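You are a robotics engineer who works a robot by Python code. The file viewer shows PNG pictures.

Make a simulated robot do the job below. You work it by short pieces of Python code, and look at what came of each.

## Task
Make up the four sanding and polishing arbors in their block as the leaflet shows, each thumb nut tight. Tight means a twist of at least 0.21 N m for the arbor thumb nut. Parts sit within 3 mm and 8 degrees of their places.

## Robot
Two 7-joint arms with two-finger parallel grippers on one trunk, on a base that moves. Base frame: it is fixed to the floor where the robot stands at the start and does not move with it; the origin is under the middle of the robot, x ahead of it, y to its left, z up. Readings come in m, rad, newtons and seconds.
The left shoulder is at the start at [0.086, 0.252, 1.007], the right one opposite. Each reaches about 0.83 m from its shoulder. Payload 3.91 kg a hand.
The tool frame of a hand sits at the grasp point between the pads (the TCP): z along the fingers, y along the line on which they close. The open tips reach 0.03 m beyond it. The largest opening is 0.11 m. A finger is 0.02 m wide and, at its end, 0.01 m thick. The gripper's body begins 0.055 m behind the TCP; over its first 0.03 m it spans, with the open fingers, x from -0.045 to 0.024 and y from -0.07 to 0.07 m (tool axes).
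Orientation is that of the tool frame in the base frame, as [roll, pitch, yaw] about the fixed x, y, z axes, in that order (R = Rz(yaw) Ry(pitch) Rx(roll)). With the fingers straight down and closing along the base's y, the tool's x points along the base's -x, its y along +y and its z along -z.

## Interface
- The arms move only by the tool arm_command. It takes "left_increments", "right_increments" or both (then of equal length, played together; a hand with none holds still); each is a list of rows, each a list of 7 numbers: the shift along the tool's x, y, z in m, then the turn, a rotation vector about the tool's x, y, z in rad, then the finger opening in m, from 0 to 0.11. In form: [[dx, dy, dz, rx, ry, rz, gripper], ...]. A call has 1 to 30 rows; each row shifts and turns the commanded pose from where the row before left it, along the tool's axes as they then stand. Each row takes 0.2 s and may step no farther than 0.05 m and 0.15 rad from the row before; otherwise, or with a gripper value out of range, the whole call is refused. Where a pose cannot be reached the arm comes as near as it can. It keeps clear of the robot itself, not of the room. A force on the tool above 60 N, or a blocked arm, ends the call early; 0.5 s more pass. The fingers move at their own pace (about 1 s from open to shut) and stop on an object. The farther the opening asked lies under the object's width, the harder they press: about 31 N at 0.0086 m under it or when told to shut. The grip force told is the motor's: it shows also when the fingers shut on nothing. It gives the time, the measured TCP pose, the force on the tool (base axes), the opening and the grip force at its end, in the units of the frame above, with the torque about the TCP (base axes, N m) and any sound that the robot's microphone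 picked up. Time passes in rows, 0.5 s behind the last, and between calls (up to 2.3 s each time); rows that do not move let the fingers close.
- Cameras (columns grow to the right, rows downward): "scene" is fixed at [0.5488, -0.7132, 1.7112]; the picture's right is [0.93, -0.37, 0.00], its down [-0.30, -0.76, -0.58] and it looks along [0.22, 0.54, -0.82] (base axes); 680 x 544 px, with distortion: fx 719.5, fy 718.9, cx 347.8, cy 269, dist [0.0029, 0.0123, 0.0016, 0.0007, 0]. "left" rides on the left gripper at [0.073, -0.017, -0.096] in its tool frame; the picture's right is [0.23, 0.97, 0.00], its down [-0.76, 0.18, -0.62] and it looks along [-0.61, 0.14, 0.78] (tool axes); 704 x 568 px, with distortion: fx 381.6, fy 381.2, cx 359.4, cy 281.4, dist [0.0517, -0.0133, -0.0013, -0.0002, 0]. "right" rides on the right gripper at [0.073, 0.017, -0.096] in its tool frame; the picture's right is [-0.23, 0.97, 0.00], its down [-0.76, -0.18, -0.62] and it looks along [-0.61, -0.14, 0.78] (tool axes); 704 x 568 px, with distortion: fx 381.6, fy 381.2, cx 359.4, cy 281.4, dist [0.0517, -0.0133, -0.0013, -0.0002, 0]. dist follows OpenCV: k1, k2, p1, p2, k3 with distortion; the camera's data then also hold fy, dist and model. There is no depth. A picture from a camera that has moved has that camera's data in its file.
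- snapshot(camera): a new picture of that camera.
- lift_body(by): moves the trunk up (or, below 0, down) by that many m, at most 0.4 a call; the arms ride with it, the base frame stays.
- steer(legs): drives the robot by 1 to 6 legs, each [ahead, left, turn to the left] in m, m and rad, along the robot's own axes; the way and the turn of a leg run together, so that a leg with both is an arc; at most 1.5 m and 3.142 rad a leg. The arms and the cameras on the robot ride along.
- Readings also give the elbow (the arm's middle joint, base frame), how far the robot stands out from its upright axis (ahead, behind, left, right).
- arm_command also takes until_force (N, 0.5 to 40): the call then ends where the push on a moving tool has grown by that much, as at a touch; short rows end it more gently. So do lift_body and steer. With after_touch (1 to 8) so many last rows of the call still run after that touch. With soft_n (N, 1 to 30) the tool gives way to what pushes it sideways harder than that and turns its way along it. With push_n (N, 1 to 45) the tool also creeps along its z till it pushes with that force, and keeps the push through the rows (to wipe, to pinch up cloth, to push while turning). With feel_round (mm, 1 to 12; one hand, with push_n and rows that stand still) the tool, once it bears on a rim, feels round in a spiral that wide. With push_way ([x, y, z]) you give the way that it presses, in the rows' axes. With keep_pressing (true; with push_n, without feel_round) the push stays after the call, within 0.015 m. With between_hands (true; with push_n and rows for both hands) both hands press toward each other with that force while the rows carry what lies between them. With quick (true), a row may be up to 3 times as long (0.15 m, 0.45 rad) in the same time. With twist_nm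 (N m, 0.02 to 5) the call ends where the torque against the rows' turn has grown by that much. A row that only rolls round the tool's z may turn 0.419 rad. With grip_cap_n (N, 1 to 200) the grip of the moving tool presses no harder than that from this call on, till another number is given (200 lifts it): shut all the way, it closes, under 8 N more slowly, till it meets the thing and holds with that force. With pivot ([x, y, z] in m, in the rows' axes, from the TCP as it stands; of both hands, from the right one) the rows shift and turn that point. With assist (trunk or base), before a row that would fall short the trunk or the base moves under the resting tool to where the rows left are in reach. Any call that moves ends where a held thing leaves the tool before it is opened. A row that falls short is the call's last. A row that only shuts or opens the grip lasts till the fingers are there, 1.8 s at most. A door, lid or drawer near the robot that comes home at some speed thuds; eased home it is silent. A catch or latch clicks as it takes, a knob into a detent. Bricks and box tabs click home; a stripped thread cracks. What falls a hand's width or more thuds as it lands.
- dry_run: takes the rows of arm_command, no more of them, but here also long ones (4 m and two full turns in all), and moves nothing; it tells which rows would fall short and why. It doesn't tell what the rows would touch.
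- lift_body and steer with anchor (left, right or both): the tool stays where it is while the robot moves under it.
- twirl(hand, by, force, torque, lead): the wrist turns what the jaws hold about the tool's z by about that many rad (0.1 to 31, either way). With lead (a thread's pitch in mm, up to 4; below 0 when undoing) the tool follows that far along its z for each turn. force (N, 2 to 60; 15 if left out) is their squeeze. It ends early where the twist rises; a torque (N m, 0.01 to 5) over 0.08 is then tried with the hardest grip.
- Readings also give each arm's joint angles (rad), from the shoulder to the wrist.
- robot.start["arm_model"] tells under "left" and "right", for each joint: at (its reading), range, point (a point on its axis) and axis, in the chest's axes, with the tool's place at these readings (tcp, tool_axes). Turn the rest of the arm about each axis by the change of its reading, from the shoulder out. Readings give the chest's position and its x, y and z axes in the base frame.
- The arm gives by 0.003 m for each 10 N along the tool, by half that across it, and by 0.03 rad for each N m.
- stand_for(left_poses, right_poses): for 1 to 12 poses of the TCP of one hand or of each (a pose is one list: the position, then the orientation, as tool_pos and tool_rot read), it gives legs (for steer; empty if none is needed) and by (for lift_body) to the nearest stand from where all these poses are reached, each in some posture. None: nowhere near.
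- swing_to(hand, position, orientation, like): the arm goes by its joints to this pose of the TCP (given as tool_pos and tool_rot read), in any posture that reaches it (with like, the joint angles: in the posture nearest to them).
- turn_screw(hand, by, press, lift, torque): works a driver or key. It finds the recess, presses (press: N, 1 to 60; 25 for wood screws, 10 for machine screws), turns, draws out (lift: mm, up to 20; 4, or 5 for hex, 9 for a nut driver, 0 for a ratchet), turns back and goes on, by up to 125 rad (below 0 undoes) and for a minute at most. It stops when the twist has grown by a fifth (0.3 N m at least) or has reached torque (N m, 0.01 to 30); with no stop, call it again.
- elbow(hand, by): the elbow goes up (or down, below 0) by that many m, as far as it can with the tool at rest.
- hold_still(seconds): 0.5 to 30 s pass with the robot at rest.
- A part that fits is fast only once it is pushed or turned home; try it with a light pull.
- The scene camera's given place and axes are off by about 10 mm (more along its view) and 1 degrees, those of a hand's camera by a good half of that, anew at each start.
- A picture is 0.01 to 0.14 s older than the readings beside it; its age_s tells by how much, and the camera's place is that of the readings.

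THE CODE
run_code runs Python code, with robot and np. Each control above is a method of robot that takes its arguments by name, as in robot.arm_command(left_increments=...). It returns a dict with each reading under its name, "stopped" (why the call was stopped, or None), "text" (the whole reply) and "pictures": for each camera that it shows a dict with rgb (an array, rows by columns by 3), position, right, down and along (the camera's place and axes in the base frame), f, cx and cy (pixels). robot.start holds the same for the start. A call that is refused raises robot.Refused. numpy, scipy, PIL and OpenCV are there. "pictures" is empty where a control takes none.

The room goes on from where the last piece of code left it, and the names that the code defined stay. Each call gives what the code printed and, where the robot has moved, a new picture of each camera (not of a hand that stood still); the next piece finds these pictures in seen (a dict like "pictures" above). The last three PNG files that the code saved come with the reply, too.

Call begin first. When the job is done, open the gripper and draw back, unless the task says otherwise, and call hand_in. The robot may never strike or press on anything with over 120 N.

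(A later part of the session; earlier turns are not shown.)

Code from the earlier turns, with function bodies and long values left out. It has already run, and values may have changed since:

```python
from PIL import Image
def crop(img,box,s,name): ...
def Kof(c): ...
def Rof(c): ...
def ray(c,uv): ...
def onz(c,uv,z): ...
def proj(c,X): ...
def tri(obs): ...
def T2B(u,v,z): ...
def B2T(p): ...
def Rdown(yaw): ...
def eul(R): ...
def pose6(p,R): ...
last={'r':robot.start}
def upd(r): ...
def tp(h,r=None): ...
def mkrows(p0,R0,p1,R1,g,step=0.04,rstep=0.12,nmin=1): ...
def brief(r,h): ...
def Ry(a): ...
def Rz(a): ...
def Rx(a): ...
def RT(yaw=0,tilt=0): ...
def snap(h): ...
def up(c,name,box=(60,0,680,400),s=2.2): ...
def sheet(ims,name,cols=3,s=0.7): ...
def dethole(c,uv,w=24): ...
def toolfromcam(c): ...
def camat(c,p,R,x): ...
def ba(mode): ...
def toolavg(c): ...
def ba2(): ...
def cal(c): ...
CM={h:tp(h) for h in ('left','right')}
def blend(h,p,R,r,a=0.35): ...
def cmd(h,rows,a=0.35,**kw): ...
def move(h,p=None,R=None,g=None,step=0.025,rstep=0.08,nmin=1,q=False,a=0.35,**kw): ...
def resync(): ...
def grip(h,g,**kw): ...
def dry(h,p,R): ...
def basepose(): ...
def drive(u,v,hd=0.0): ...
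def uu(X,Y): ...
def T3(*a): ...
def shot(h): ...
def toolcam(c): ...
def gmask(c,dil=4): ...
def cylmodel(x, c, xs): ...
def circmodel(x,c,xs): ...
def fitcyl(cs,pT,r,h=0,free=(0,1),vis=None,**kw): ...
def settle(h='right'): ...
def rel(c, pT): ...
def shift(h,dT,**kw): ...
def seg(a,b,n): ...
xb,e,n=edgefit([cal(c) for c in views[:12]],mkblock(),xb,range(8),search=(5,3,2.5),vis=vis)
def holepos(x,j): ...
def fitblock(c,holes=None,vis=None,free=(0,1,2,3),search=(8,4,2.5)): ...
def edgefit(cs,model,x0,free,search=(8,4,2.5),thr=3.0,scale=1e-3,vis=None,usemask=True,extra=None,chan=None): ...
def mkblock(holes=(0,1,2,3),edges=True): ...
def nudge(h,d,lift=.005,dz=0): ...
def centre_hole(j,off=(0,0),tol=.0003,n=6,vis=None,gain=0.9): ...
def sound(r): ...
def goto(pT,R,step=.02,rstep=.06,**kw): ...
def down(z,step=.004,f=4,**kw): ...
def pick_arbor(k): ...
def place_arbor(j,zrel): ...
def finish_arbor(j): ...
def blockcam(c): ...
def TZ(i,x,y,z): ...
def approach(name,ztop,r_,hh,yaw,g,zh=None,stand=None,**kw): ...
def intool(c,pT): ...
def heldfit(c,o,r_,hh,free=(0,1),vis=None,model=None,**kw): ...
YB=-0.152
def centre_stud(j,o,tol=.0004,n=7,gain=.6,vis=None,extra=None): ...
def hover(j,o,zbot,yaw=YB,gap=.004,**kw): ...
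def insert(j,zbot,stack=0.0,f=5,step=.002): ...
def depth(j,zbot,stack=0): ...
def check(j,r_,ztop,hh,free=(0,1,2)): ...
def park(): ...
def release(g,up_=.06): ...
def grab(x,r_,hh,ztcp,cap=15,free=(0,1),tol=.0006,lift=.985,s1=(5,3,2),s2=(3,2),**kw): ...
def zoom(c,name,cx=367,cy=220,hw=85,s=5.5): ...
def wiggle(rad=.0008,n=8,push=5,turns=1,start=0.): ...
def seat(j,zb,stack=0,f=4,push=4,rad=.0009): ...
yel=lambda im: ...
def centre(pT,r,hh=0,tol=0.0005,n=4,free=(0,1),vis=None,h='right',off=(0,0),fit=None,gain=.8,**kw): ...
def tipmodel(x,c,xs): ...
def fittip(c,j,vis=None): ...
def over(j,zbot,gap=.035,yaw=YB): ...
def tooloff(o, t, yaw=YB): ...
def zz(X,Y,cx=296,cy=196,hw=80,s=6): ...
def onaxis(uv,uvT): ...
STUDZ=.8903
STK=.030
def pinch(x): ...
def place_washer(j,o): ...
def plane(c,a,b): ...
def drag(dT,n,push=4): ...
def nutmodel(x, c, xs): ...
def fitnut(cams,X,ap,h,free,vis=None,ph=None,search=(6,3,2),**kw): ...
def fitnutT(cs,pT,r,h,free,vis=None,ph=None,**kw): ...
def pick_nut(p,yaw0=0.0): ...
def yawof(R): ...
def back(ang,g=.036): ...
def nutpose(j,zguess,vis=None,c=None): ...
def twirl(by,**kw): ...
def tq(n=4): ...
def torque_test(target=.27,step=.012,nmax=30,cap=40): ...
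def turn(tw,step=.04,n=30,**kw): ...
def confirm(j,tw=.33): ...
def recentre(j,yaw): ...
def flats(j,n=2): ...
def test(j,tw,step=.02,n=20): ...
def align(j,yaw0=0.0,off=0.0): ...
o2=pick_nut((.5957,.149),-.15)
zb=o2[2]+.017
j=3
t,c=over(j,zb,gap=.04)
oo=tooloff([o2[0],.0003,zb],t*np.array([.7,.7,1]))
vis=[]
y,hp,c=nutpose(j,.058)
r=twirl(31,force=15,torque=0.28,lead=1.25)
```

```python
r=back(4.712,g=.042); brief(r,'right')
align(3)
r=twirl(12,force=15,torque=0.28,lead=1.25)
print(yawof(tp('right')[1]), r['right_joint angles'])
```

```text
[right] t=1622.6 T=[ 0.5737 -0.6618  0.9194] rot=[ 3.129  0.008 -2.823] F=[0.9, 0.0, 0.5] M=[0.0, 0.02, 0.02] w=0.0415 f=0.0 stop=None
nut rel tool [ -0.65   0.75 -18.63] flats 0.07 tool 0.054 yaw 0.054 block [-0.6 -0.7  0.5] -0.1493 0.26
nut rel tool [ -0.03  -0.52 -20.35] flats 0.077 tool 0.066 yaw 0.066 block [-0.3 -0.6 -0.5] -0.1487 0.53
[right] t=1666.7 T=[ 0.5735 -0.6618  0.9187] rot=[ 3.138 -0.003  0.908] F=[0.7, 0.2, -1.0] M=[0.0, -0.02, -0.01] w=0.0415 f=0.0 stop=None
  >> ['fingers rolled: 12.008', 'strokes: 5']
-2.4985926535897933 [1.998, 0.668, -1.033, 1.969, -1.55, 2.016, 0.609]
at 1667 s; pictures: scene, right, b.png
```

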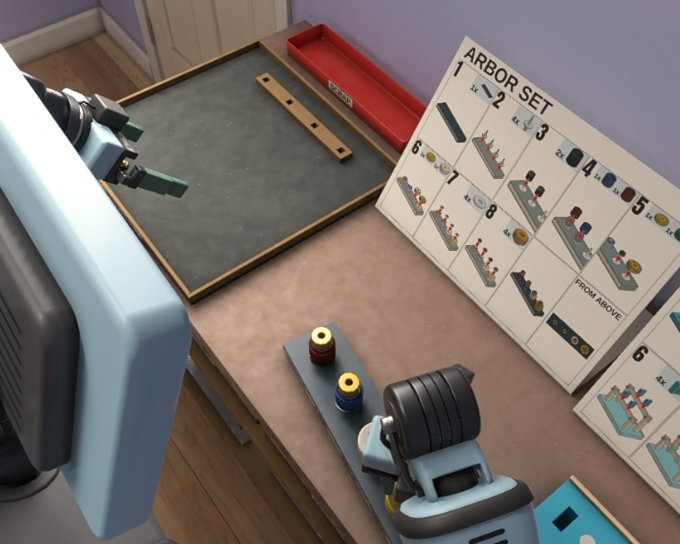

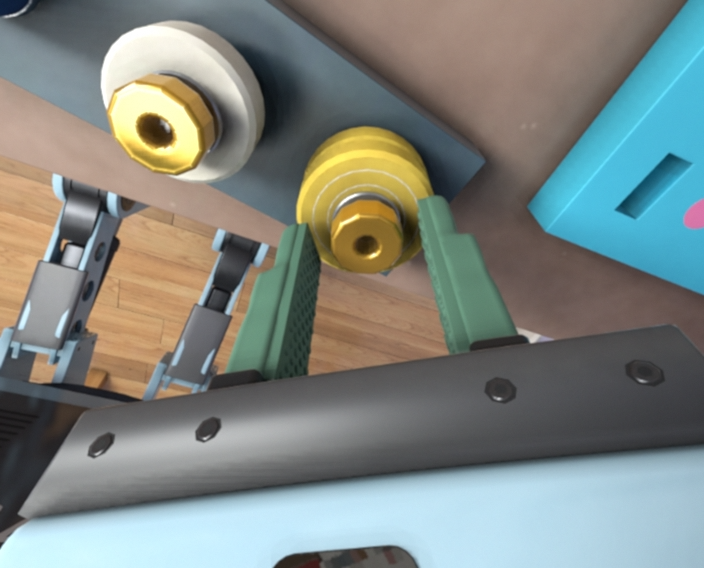

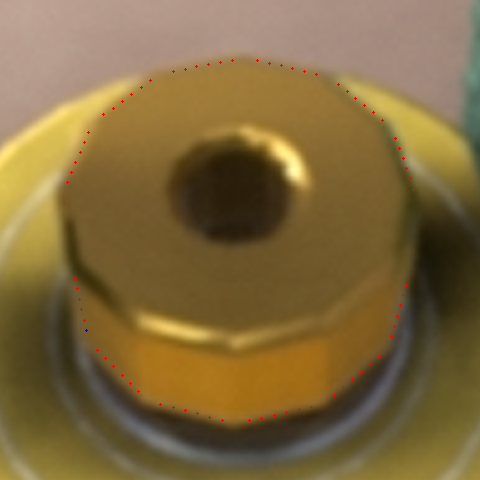

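```python
r=back(2.5,g=.042); brief(r,'right')
c=shot('right'); zoom(c,'a.png')
test(3,.24,step=.02,n=20)
```

```text
[right] t=1668.8 T=[ 0.5738 -0.6631  0.9179] rot=[ 3.135  0.004 -2.877] F=[1.6, -0.2, -0.1] M=[-0.01, 0.0, -0.03] w=0.0415 f=0.1 stop=None
nut rel tool [ -0.57   1.52 -18.06] flats 0.359 tool 0.523 yaw -0.0 block [-0.4 -0.9 -0. ] -0.1504 0.35
nut rel tool [  0.69  -0.08 -21.02] flats 0.36 tool 0.362 yaw -0.161 block [-0.8 -1.5 -0.8] -0.1543 0.43
[right] t=1670.3 T=[ 0.5713 -0.6623  0.9194] rot=[-3.139  0.003 -3.038] F=[0.0, -0.5, -0.2] M=[-0.04, 0.03, -0.01] w=0.0267 f=31.1 stop=None
  pre [-0.01   0.01   0.015] [-0.075 -0.73   0.495]
  >> ['stopped in row 4 (right hand): the torque grew by the amount asked; the commanded pose is now the measured one']
limit 0.24 turned 0.036 M [0.05, 0.02, 0.17] F [0.0, 0.0, -0.3] w 0.0267 z 0.9194
[right] t=1673.0 T=[ 0.5716 -0.6626  0.9194] rot=[-3.141 -0.003 -3.074] F=[0.0, 0.2, -0.6] M=[-0.01, 0.01, 0.01] w=0.0422 f=0.0 stop=None
nut rel tool [  0.37   0.09 -21.23] flats 0.352 tool 0.326 yaw -0.197 block [-0.6 -1.2 -1.3] -0.1531 0.45
== limit 0.24 offset 0.015 tool turned 0.036 nut turned 0.008 stopped True
at 1673 s; pictures: scene, right, a.png, b.png
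```

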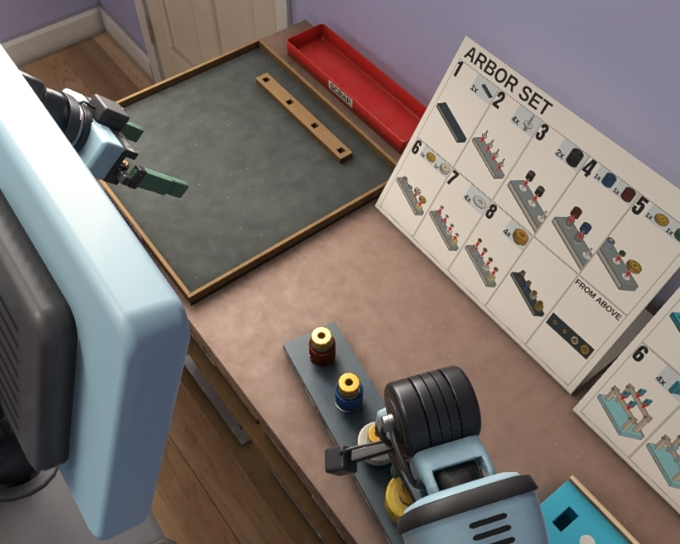

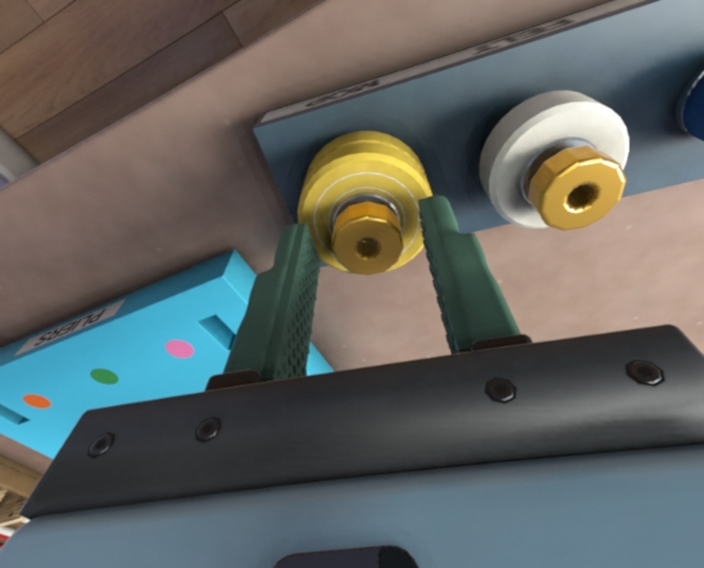

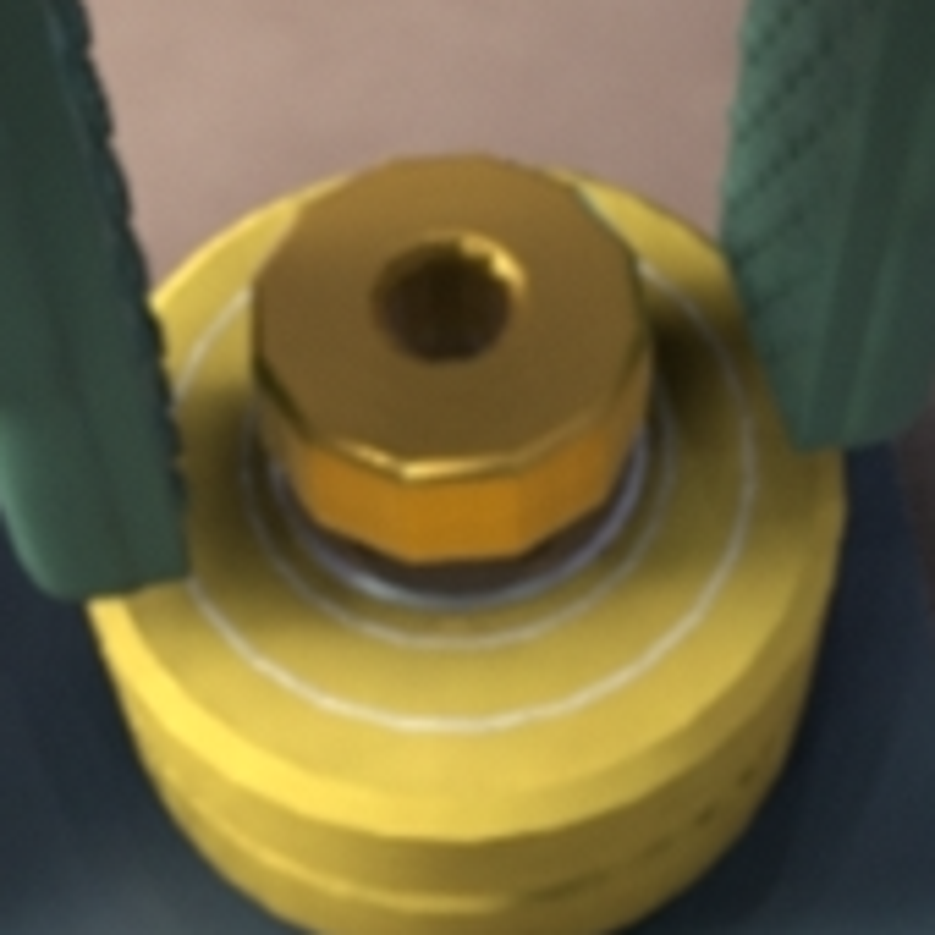

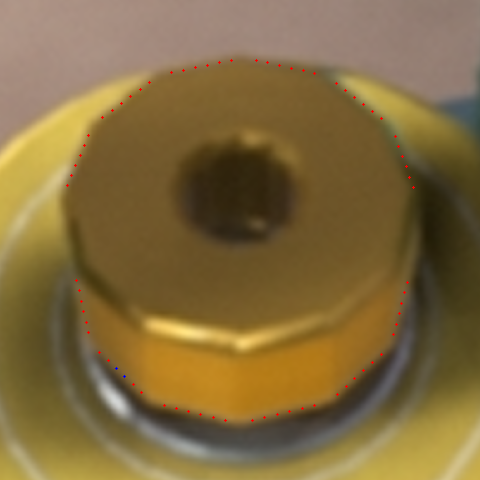

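```python
test(3,.32,step=.02,n=14)
test(3,.36,step=.02,n=14)
```

```text
nut rel tool [  0.38   0.1  -21.24] flats 0.357 tool 0.326 yaw -0.197 block [-0.6 -1.1 -1.3] -0.1531 0.46
nut rel tool [  0.39   0.12 -21.16] flats 0.351 tool 0.35 yaw -0.173 block [-1.2 -2.  -0.7] -0.1442 0.45
[right] t=1674.0 T=[ 0.5717 -0.6627  0.9194] rot=[ 3.14  -0.001 -3.046] F=[-0.9, -0.6, -0.2] M=[0.02, 0.0, -0.02] w=0.0266 f=31.0 stop=None
  pre [-0.01  0.   -0.02] [0.075 0.44  0.305]
  >> ['stopped in row 12 (right hand): the torque grew by the amount asked; the commanded pose is now the measured one']
limit 0.32 turned 0.197 M [-0.01, 0.01, 0.2] F [0.0, 0.4, -0.2] w 0.026 z 0.9194
[right] t=1680.4 T=[ 0.5718 -0.6624  0.9194] rot=[ 3.14  -0.003  3.039] F=[-0.5, 0.4, -0.2] M=[0.02, 0.02, 0.0] w=0.0423 f=0.1 stop=None
nut rel tool [  0.42   0.07 -21.35] flats 0.215 tool 0.156 yaw -0.368 block [-0.5 -1.5 -1.4] -0.1537 0.44
== limit 0.32 offset -0.02 tool turned 0.197 nut turned 0.136 stopped True
nut rel tool [  0.42   0.09 -21.35] flats 0.155 tool 0.156 yaw -0.368 block [-0.5 -1.6 -1.4] -0.1539 0.44
nut rel tool [  0.23  -1.14 -21.05] flats 0.206 tool 0.148 yaw 0.148 block [-0.1 -1.  -0.2] -0.1551 0.32
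nut rel tool [ -0.31  -0.58 -21.99] flats 0.219 tool 0.15 yaw 0.15 block [-0.8 -1.2  0.5] -0.1529 0.26
[right] t=1683.7 T=[ 0.5724 -0.6615  0.9226] rot=[ 3.14   0.001 -2.727] F=[1.2, -0.4, -0.2] M=[0.0, -0.02, 0.0] w=0.0265 f=31.1 stop=None
  pre [ 0.015 -0.02   0.015] [ 0.245 -0.785 -0.205]
limit 0.36 turned 0.27 M [-0.04, 0.02, 0.25] F [0.1, 0.9, -0.2] w 0.027 z 0.9226
[right] t=1692.3 T=[ 0.5725 -0.6621  0.9224] rot=[-3.14   0.001 -3.007] F=[-0.2, -0.5, 0.1] M=[-0.01, -0.01, -0.02] w=0.0419 f=0.1 stop=None
nut rel tool [  0.28   0.25 -22.6 ] flats 0.067 tool 0.393 yaw -0.13 block [ 0.5 -1.3  0.2] -0.1543 0.39
== limit 0.36 offset 0.015 tool turned 0.27 nut turned 0.152 stopped False
at 1692 s; pictures: scene, right, b.png
```

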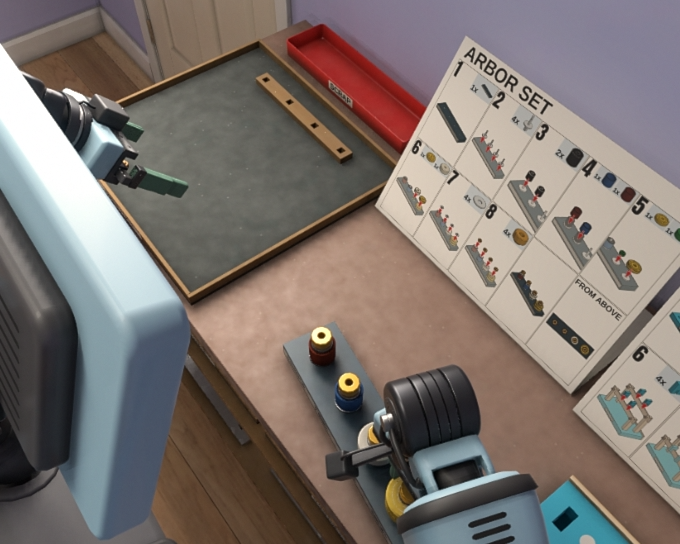

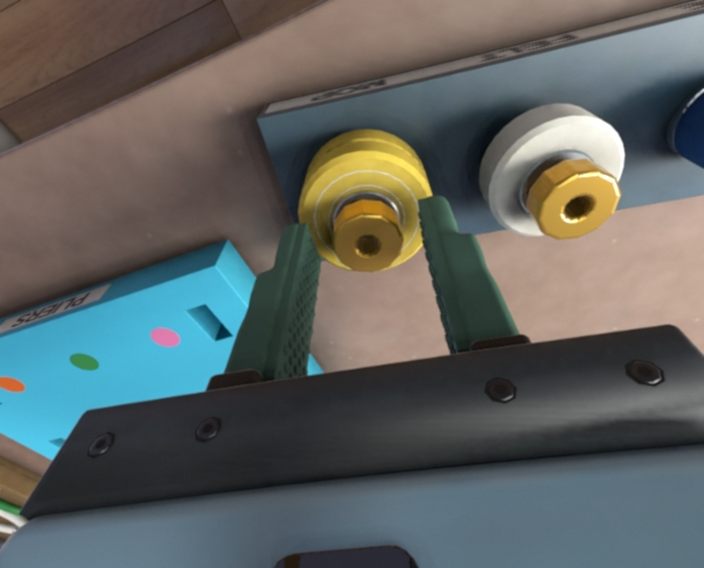

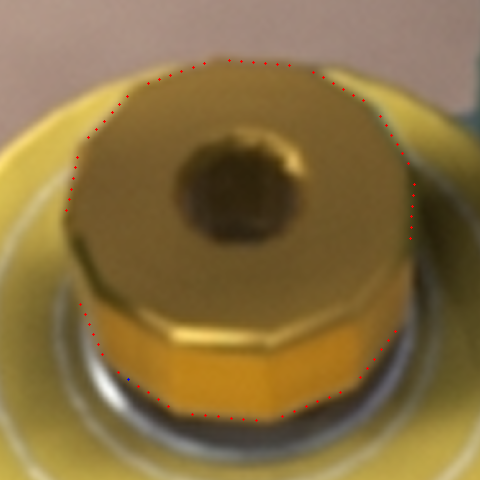

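```python
test(3,.29,step=.02,n=12)
test(3,.29,step=.02,n=12)
```

```text
nut rel tool [  0.29   0.25 -22.62] flats 0.069 tool 0.393 yaw -0.13 block [ 0.5 -1.3  0.2] -0.1545 0.37
nut rel tool [  0.2    0.34 -19.37] flats 0.063 tool 0.074 yaw 0.074 block [-0.5 -0.5  0. ] -0.1462 0.27
[right] t=1694.0 T=[ 0.5737 -0.6621  0.9197] rot=[-3.139  0.002 -2.808] F=[1.1, 0.7, 0.1] M=[0.0, 0.0, 0.06] w=0.0262 f=30.3 stop=None
  pre [-0.025 -0.005  0.045] [ 0.15   0.21  -0.115]
  >> ['stopped in row 9 (right hand): the torque grew by the amount asked; the commanded pose is now the measured one']
limit 0.29 turned 0.138 M [0.02, -0.04, 0.19] F [-0.2, -0.2, 0.3] w 0.0262 z 0.9197
[right] t=1699.1 T=[ 0.5737 -0.6619  0.9196] rot=[-3.141  0.    -2.955] F=[-0.7, -0.6, 0.6] M=[-0.02, 0.02, -0.02] w=0.0423 f=0.0 stop=None
nut rel tool [  0.57   0.05 -19.62] flats 0.012 tool 0.445 yaw -0.078 block [ 0.6 -1.3  0. ] -0.155 0.39
== limit 0.29 offset 0.045 tool turned 0.138 nut turned 0.05 stopped True
nut rel tool [  0.57   0.06 -19.66] flats 0.486 tool 0.445 yaw -0.078 block [ 0.7 -1.4 -0. ] -0.1551 0.41
nut rel tool [  0.64   0.07 -20.85] flats 0.52 tool 0.485 yaw -0.038 block [-1.3 -1.3  0.2] -0.1426 0.4
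[right] t=1700.4 T=[ 0.5725 -0.6621  0.9216] rot=[-3.14  -0.001 -2.915] F=[-0.7, -1.1, 0.5] M=[0.01, -0.02, -0.01] w=0.0263 f=31.3 stop=None
  pre [-0.005  0.015  0.   ] [-0.01 -0.08 -0.05]
  >> ['stopped in row 4 (right hand): the torque grew by the amount asked; the commanded pose is now the measured one']
limit 0.29 turned 0.039 M [0.04, -0.01, 0.19] F [0.1, 0.1, -0.2] w 0.0263 z 0.9216
[right] t=1703.2 T=[ 0.5726 -0.662   0.9216] rot=[-3.14   0.    -2.954] F=[-0.5, 0.1, 0.3] M=[0.02, -0.01, -0.02] w=0.0427 f=0.1 stop=None
nut rel tool [  0.61   0.11 -21.18] flats 0.452 tool 0.446 yaw -0.077 block [ 0.  -0.9  0.5] -0.1557 0.4
== limit 0.29 offset 0.0 tool turned 0.039 nut turned 0.069 stopped True
at 1703 s; pictures: scene, right, b.png
```

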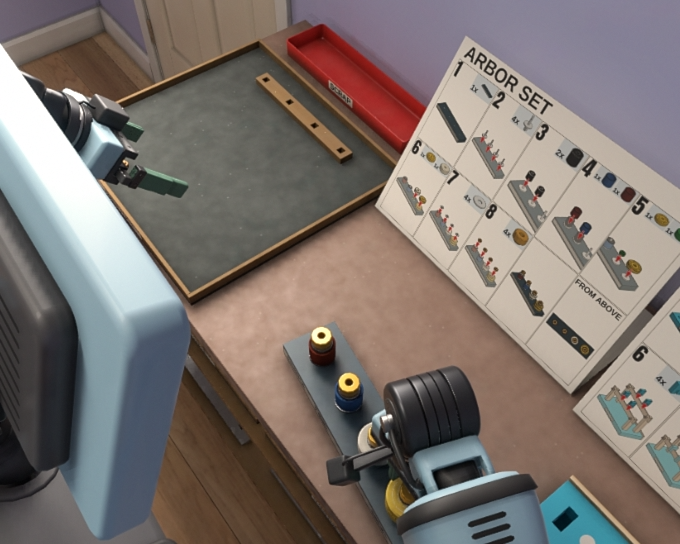

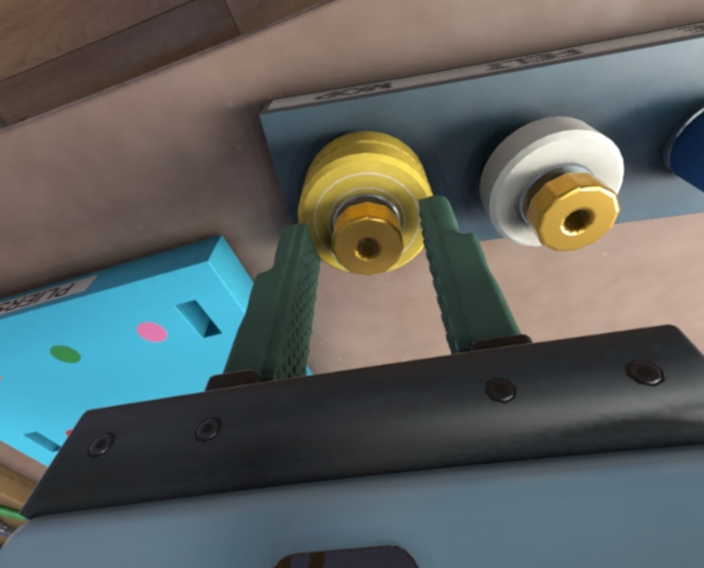

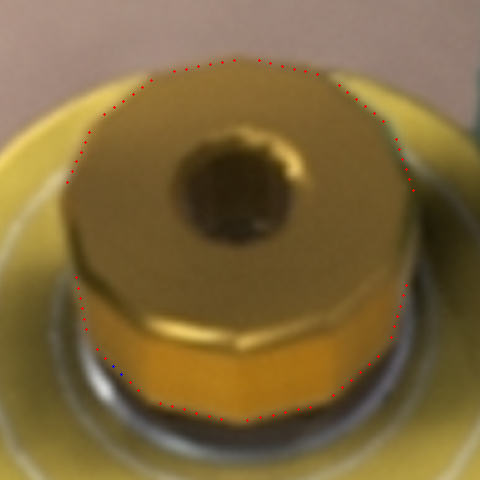

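```python
def visit(j,dodrive=True):
    hp=holepos(xb,j)
    shift('right',(0,0,.985-CM['right'][0][2]),step=.008,until_force=6,q=True)
    if dodrive:
        park(); drive(.11,hp[1]+.21)
    goto((hp[0],hp[1],.985),RT(YB,0),g=.042,q=True)
    r=down(.942,step=.005); assert not r['stopped']
    f,d,c=flats(j,1); assert np.hypot(d[0],d[1])<.004
    r=down(.921,step=.003); assert not r['stopped']
visit(1)
test(1,.29,step=.02,n=12)
```

```text
base (array([ 0.1104, -0.3041]), 0.269) None
[right] t=1712.7 T=[ 0.5991 -0.5121  0.942 ] rot=[-3.141 -0.002 -3.024] F=[-1.0, -0.9, 0.1] M=[-0.03, 0.01, 0.02] w=0.0427 f=0.0 stop=None
nut rel tool [ -2.53   0.52 -41.55] flats 0.502 tool 0.376 yaw -0.147 block [-0.  -0.3 -0.2] -0.1534 0.27
[right] t=1714.5 T=[ 0.5984 -0.5115  0.9217] rot=[-3.139 -0.002 -3.024] F=[0.1, 0.0, 0.1] M=[-0.04, -0.01, -0.03] w=0.0427 f=0.1 stop=None
nut rel tool [ -2.66   0.26 -19.78] flats 0.518 tool 0.376 yaw -0.147 block [-0.4 -0.   0.2] -0.1528 0.23
nut rel tool [ -0.37  -0.32 -17.51] flats 0.521 tool 0.514 yaw -0.009 block [-0.5 -0.2 -0.4] -0.1537 0.24
[right] t=1715.9 T=[ 0.5959 -0.5113  0.9176] rot=[-3.14   0.    -2.886] F=[0.4, -1.6, -0.5] M=[0.0, 0.02, -0.06] w=0.0266 f=30.7 stop=None
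  pre [0.03 0.01 0.01] [-0.095 -0.49   0.15 ]
  >> ['stopped in row 7 (right hand): the torque grew by the amount asked; the commanded pose is now the measured one']
limit 0.29 turned 0.101 M [-0.12, 0.0, 0.24] F [-0.4, -0.1, -0.7] w 0.0262 z 0.9176
[right] t=1720.1 T=[ 0.5958 -0.5115  0.9176] rot=[-3.14   0.001 -2.994] F=[0.4, -0.3, -0.3] M=[-0.02, -0.02, 0.0] w=0.0424 f=0.0 stop=None
nut rel tool [ -0.62   0.22 -17.43] flats 0.473 tool 0.406 yaw -0.117 block [-0.6 -0.4 -0.2] -0.1534 0.21
== limit 0.29 offset 0.01 tool turned 0.101 nut turned 0.047 stopped True
at 1720 s; pictures: scene, right, left, b.png
```

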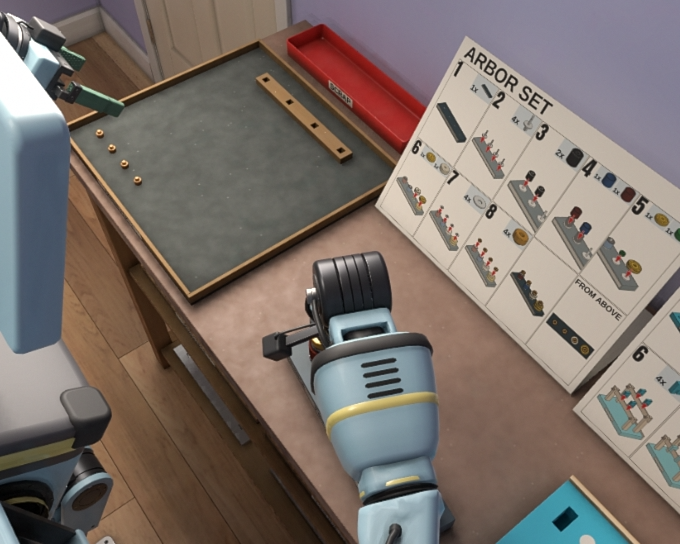

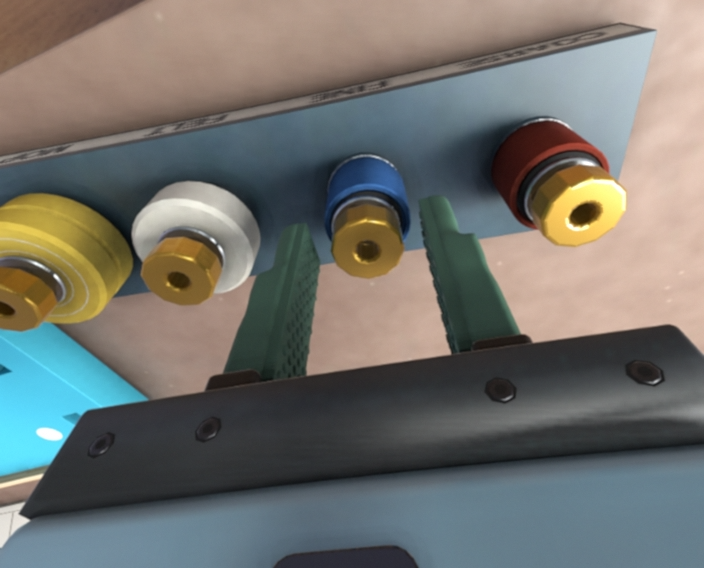

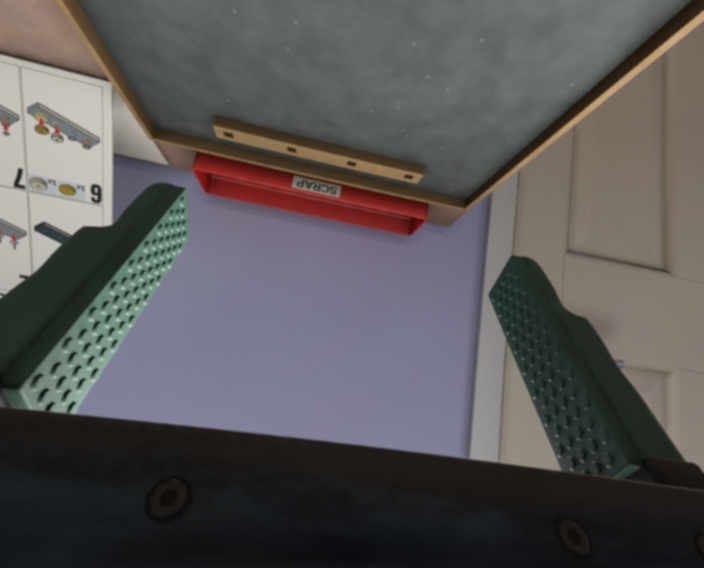

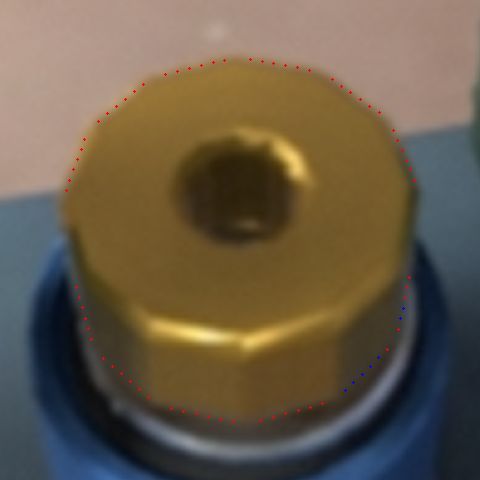

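```python
test(1,.35,step=.02,n=12)
visit(0,dodrive=False)
test(0,.29,step=.02,n=12)
```

```text
nut rel tool [ -0.65   0.2  -17.41] flats 0.467 tool 0.406 yaw -0.117 block [-0.6 -0.4 -0.1] -0.1533 0.22
nut rel tool [  1.09  -1.12 -20.16] flats 0.46 tool 0.465 yaw -0.058 block [-0.2  0.2  0.7] -0.1538 0.29
nut rel tool [  0.63  -1.01 -19.82] flats 0.463 tool 0.465 yaw -0.058 block [ 0.2 -0.8 -0.7] -0.1536 0.3
nut rel tool [  0.32  -0.55 -21.88] flats 0.462 tool 0.465 yaw -0.058 block [-0.3 -1.  -0.2] -0.1533 0.37
[right] t=1723.6 T=[ 0.5956 -0.5126  0.9224] rot=[-3.141  0.    -2.935] F=[0.7, -2.1, 1.2] M=[-0.04, 0.03, 0.02] w=0.0263 f=30.9 stop=None
  pre [ 0.    -0.01  -0.005] [ 0.04  -1.375  0.08 ]
  >> ['stopped in row 11 (right hand): the torque grew by the amount asked; the commanded pose is now the measured one']
limit 0.35 turned 0.188 M [-0.09, 0.11, 0.22] F [0.6, 0.9, -0.6] w 0.0265 z 0.9212
[right] t=1729.7 T=[ 0.5961 -0.5117  0.9212] rot=[ 3.136  0.002 -3.131] F=[-0.4, 0.4, -0.1] M=[0.01, -0.03, 0.01] w=0.0427 f=0.1 stop=None
nut rel tool [ -0.     0.4  -21.17] flats 0.379 tool 0.269 yaw -0.254 block [-0.7 -0.1  0.1] -0.1545 0.25
== limit 0.35 offset -0.005 tool turned 0.188 nut turned 0.082 stopped True
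[right] t=1736.2 T=[ 0.6085 -0.439   0.9408] rot=[ 3.139 -0.002 -3.024] F=[0.1, -0.3, -0.8] M=[-0.03, -0.04, 0.0] w=0.0427 f=0.1 stop=None
nut rel tool [ -1.27   2.81 -40.44] flats 0.042 tool 0.376 yaw -0.147 block [-0.2  0.5 -0.3] -0.152 0.3
[right] t=1738.1 T=[ 0.6072 -0.4385  0.9214] rot=[ 3.139 -0.002 -3.025] F=[0.0, 0.8, -0.1] M=[-0.01, 0.0, 0.02] w=0.0427 f=0.0 stop=None
nut rel tool [ -1.     2.14 -21.37] flats 0.066 tool 0.375 yaw -0.148 block [-0.8  0.3 -0.5] -0.1533 0.29
nut rel tool [  0.45   0.62 -17.32] flats 0.045 tool 0.061 yaw 0.061 block [0.2 0.8 2.1] -0.1545 0.35
[right] t=1739.7 T=[ 0.6062 -0.4373  0.9209] rot=[ 3.141 -0.002 -2.809] F=[0.1, 0.4, 2.7] M=[0.02, 0.01, -0.02] w=0.0264 f=31.1 stop=None
  pre [0.    0.005 0.02 ] [-0.43   0.31   2.655]
  >> ['stopped in row 8 (right hand): the torque grew by the amount asked; the commanded pose is now the measured one']
limit 0.29 turned 0.104 M [0.0, -0.03, 0.15] F [-0.6, 0.4, -0.1] w 0.0264 z 0.9208
[right] t=1744.0 T=[ 0.6067 -0.4373  0.9208] rot=[ 3.141 -0.005 -2.923] F=[0.8, -1.0, 0.3] M=[0.0, 0.02, 0.02] w=0.0424 f=0.0 stop=None
nut rel tool [ -0.1    0.07 -20.04] flats 0.011 tool 0.477 yaw -0.046 block [-0.4  0.2  0.7] -0.1551 0.42
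== limit 0.29 offset 0.02 tool turned 0.104 nut turned 0.034 stopped True
at 1744 s; pictures: scene, right, b.png
```

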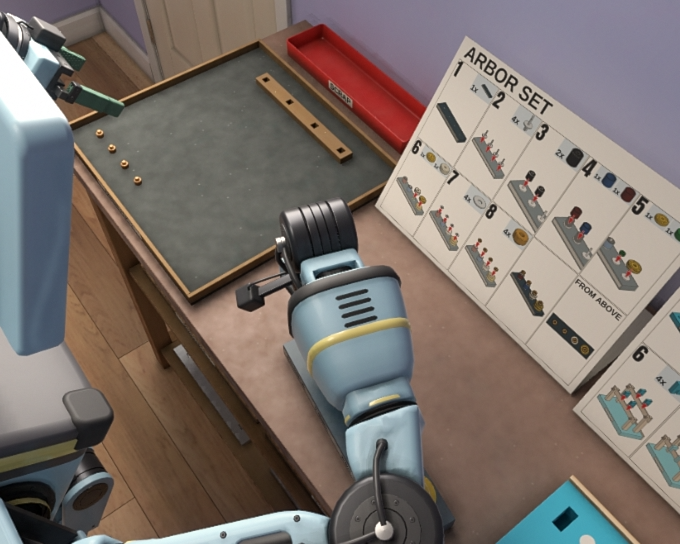

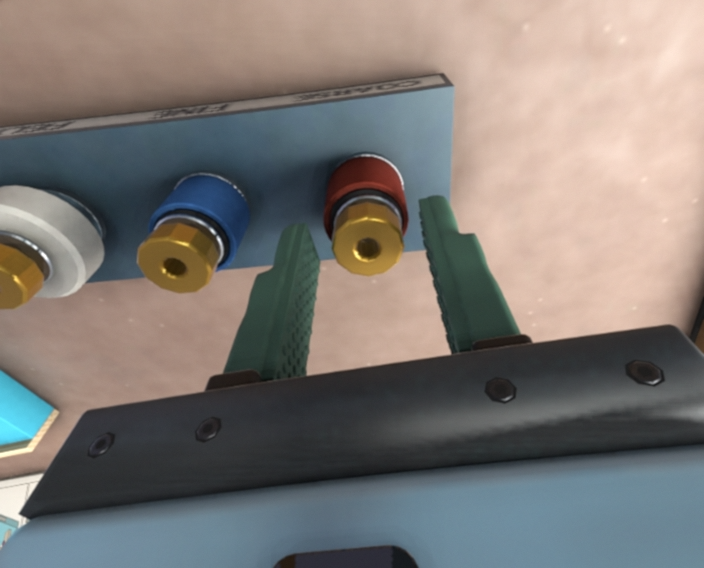

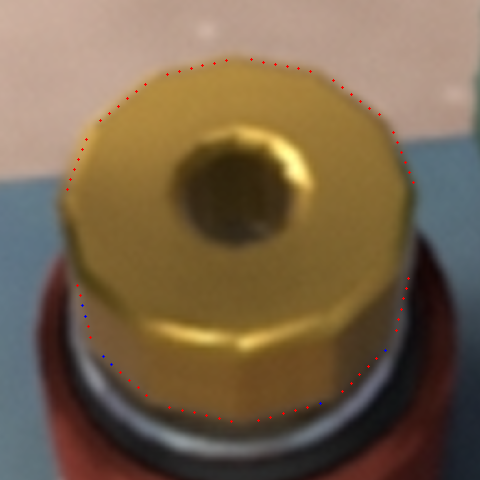

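```python
test(0,.35,step=.02,n=12)
shift('right',(0,0,.99-CM['right'][0][2]),step=.008,until_force=6,q=True)
park()
c=shot('right')
print(basepose())
```

```text
nut rel tool [ -0.06  -0.02 -20.14] flats 0.5 tool 0.477 yaw -0.046 block [-0.4  0.2  0.6] -0.1553 0.48
nut rel tool [ -0.21   0.05 -19.44] flats 0.016 tool 0.502 yaw -0.021 block [0.6 0.4 0. ] -0.1447 0.29
[right] t=1745.5 T=[ 0.6079 -0.4368  0.9202] rot=[-3.141 -0.004 -2.898] F=[-0.2, -0.2, 0.5] M=[-0.01, 0.01, 0.02] w=0.0263 f=31.0 stop=None
  pre [0.02 0.02 0.01] [ 0.18  0.13 -0.24]
  >> ['stopped in row 8 (right hand): the torque grew by the amount asked; the commanded pose is now the measured one']
limit 0.35 turned 0.114 M [-0.01, 0.0, 0.2] F [-0.6, 0.3, 1.2] w 0.0263 z 0.9201
[right] t=1750.2 T=[ 0.6079 -0.4366  0.9202] rot=[ 3.141  0.002 -3.014] F=[-0.5, 0.4, -0.2] M=[0.0, 0.04, 0.01] w=0.0425 f=0.0 stop=None
nut rel tool [ -0.02   0.13 -19.08] flats 0.457 tool 0.386 yaw -0.137 block [-0.3  0.5  0.5] -0.1525 0.32
== limit 0.35 offset 0.01 tool turned 0.114 nut turned 0.083 stopped True
(array([ 0.1104, -0.304 ]), 0.269)
at 1755 s; pictures: scene, right, b.png
```

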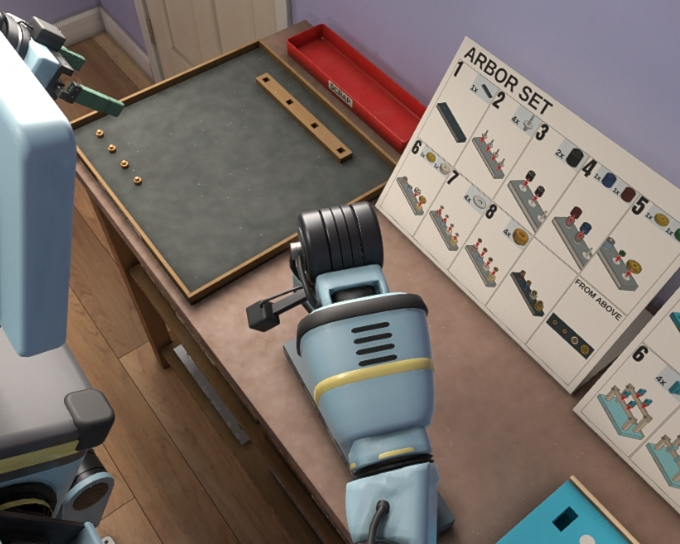

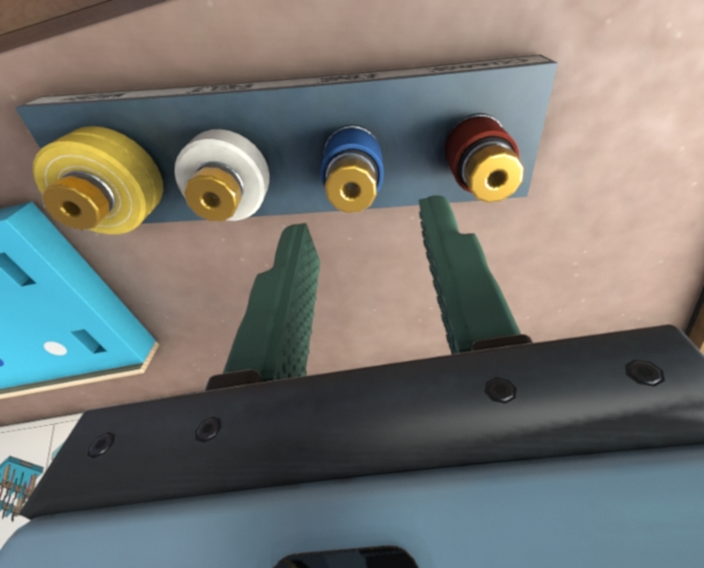

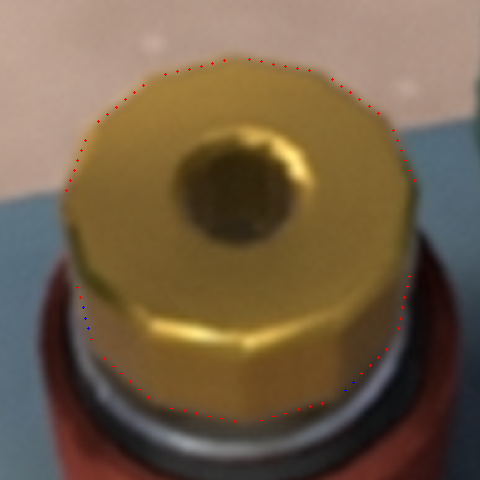

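```python
drive(-.02,-.35)
goto((.49,-.535,1.0),RT(YB,0),g=.09,q=True)
goto((.49,-.535,.99),RT(YB,.65),rstep=.04,q=True)
goto((.505,-.535,.925),RT(YB,.7),step=.008,rstep=.03)
c=shot('right')
Image.fromarray(c['rgb']).rotate(180).resize((1408,1136),Image.BICUBIC).save('a.png')
```

```text
base (array([-0.0225, -0.3504]), 0.271) None
[right] t=1763.2 T=[ 0.5039 -0.5355  0.9269] rot=[ 3.138  0.696 -3.031] F=[0.1, 0.3, -0.3] M=[0.03, 0.04, 0.02] w=0.0898 f=0.1 stop=None
at 1763 s; pictures: scene, right, left, a.png
```

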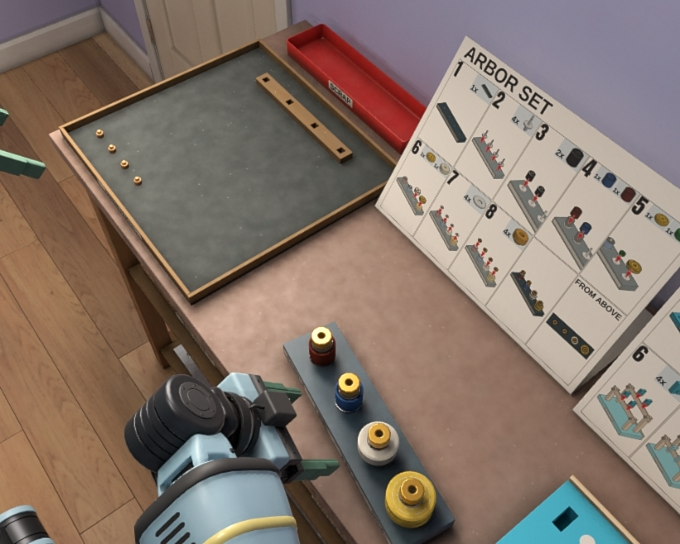

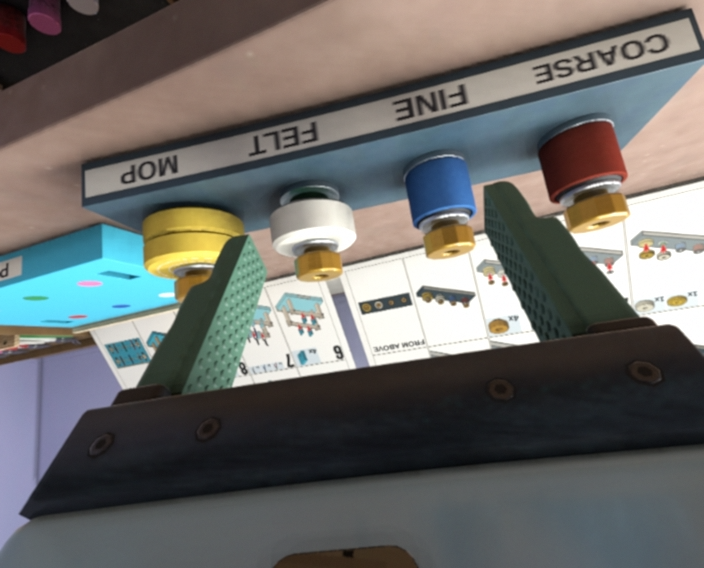

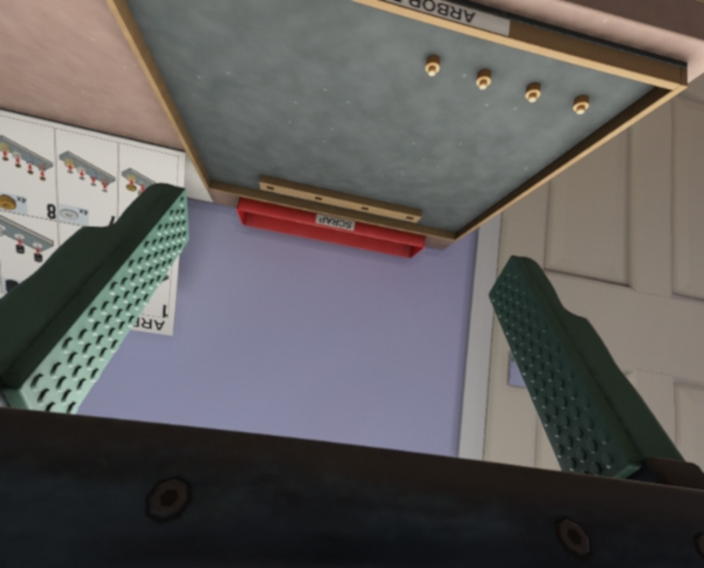

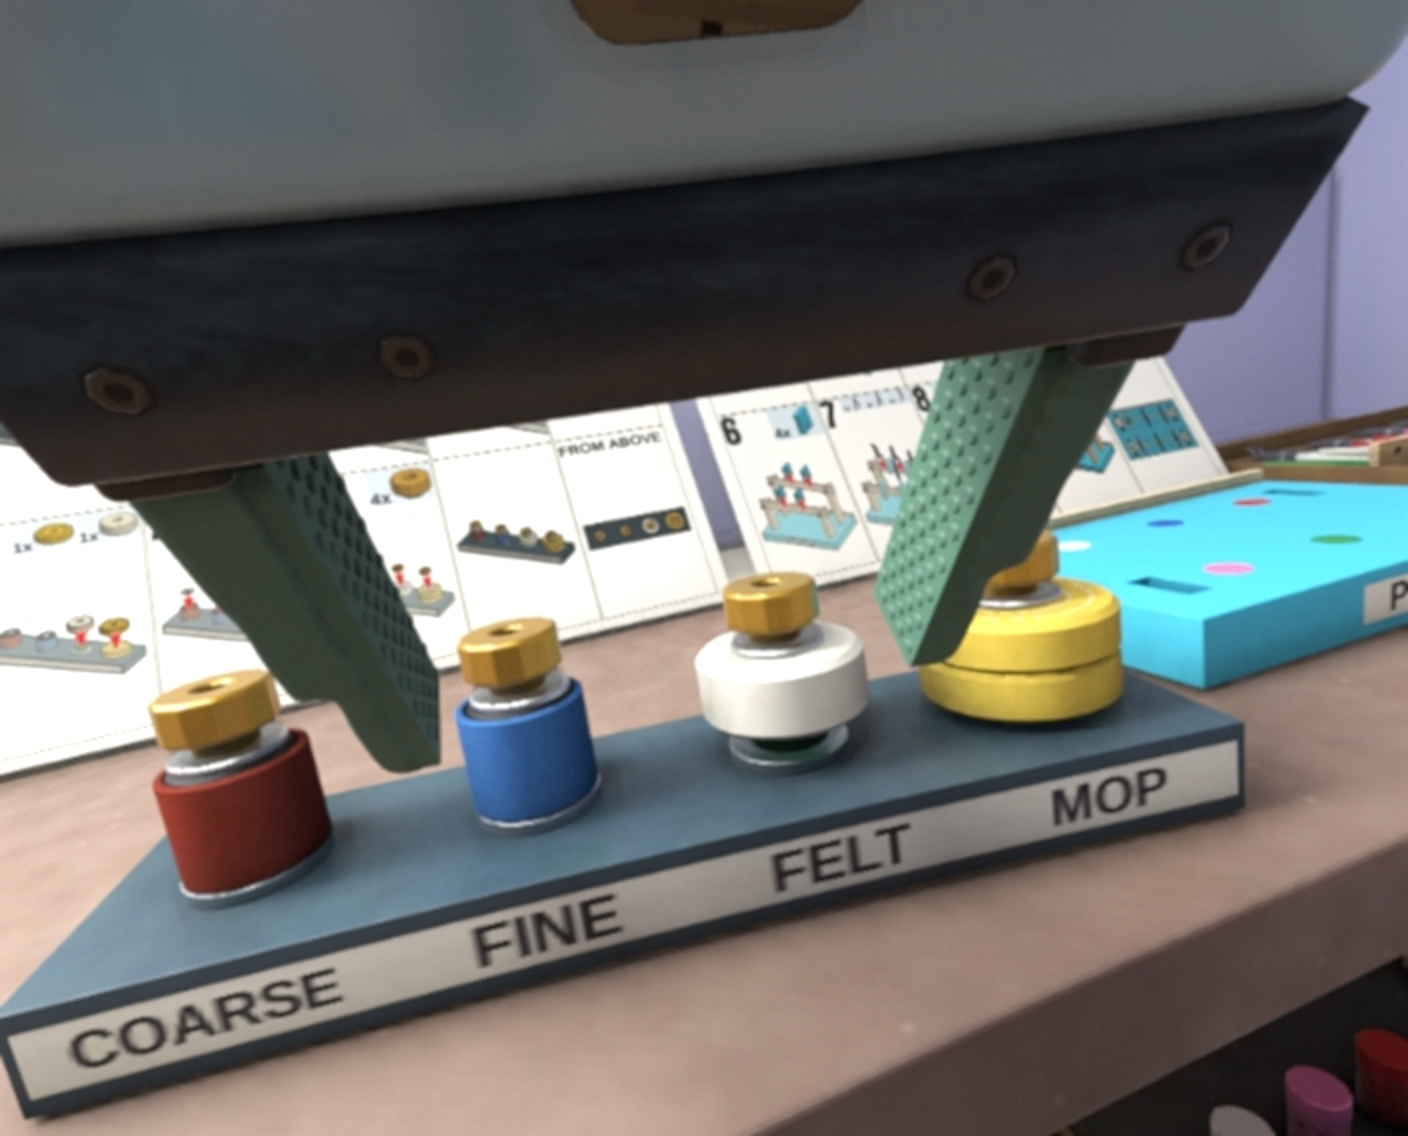

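```python
c1=c
goto((.495,-.615,.925),RT(YB,.7),step=.01,rstep=.03)
c2=shot('right')
def crop(c,p,hw=60):
    q=proj(cal(c),T2B(*p)); q=np.ravel(q); x0,y0=int(q[0]),int(q[1])
    return Image.fromarray(c['rgb']).crop((x0-hw,y0-hw,x0+hw,y0+hw)).rotate(180).resize((600,600),Image.BICUBIC)
im=Image.new('RGB',(1200,1200))
for k,(cc,jj) in enumerate([(c1,0),(c1,1),(c2,2),(c2,3)]):
    im.paste(crop(cc,holepos(xb,jj)+[0,0,.028]),((k%2)*600,(k//2)*600))
im.save('a.png')
```

```text
[right] t=1765.4 T=[ 0.4945 -0.6148  0.9244] rot=[ 3.139  0.699 -3.03 ] F=[0.8, 0.1, 1.1] M=[-0.01, -0.01, 0.03] w=0.0898 f=0.0 stop=None
at 1765 s; pictures: scene, right, a.png
```

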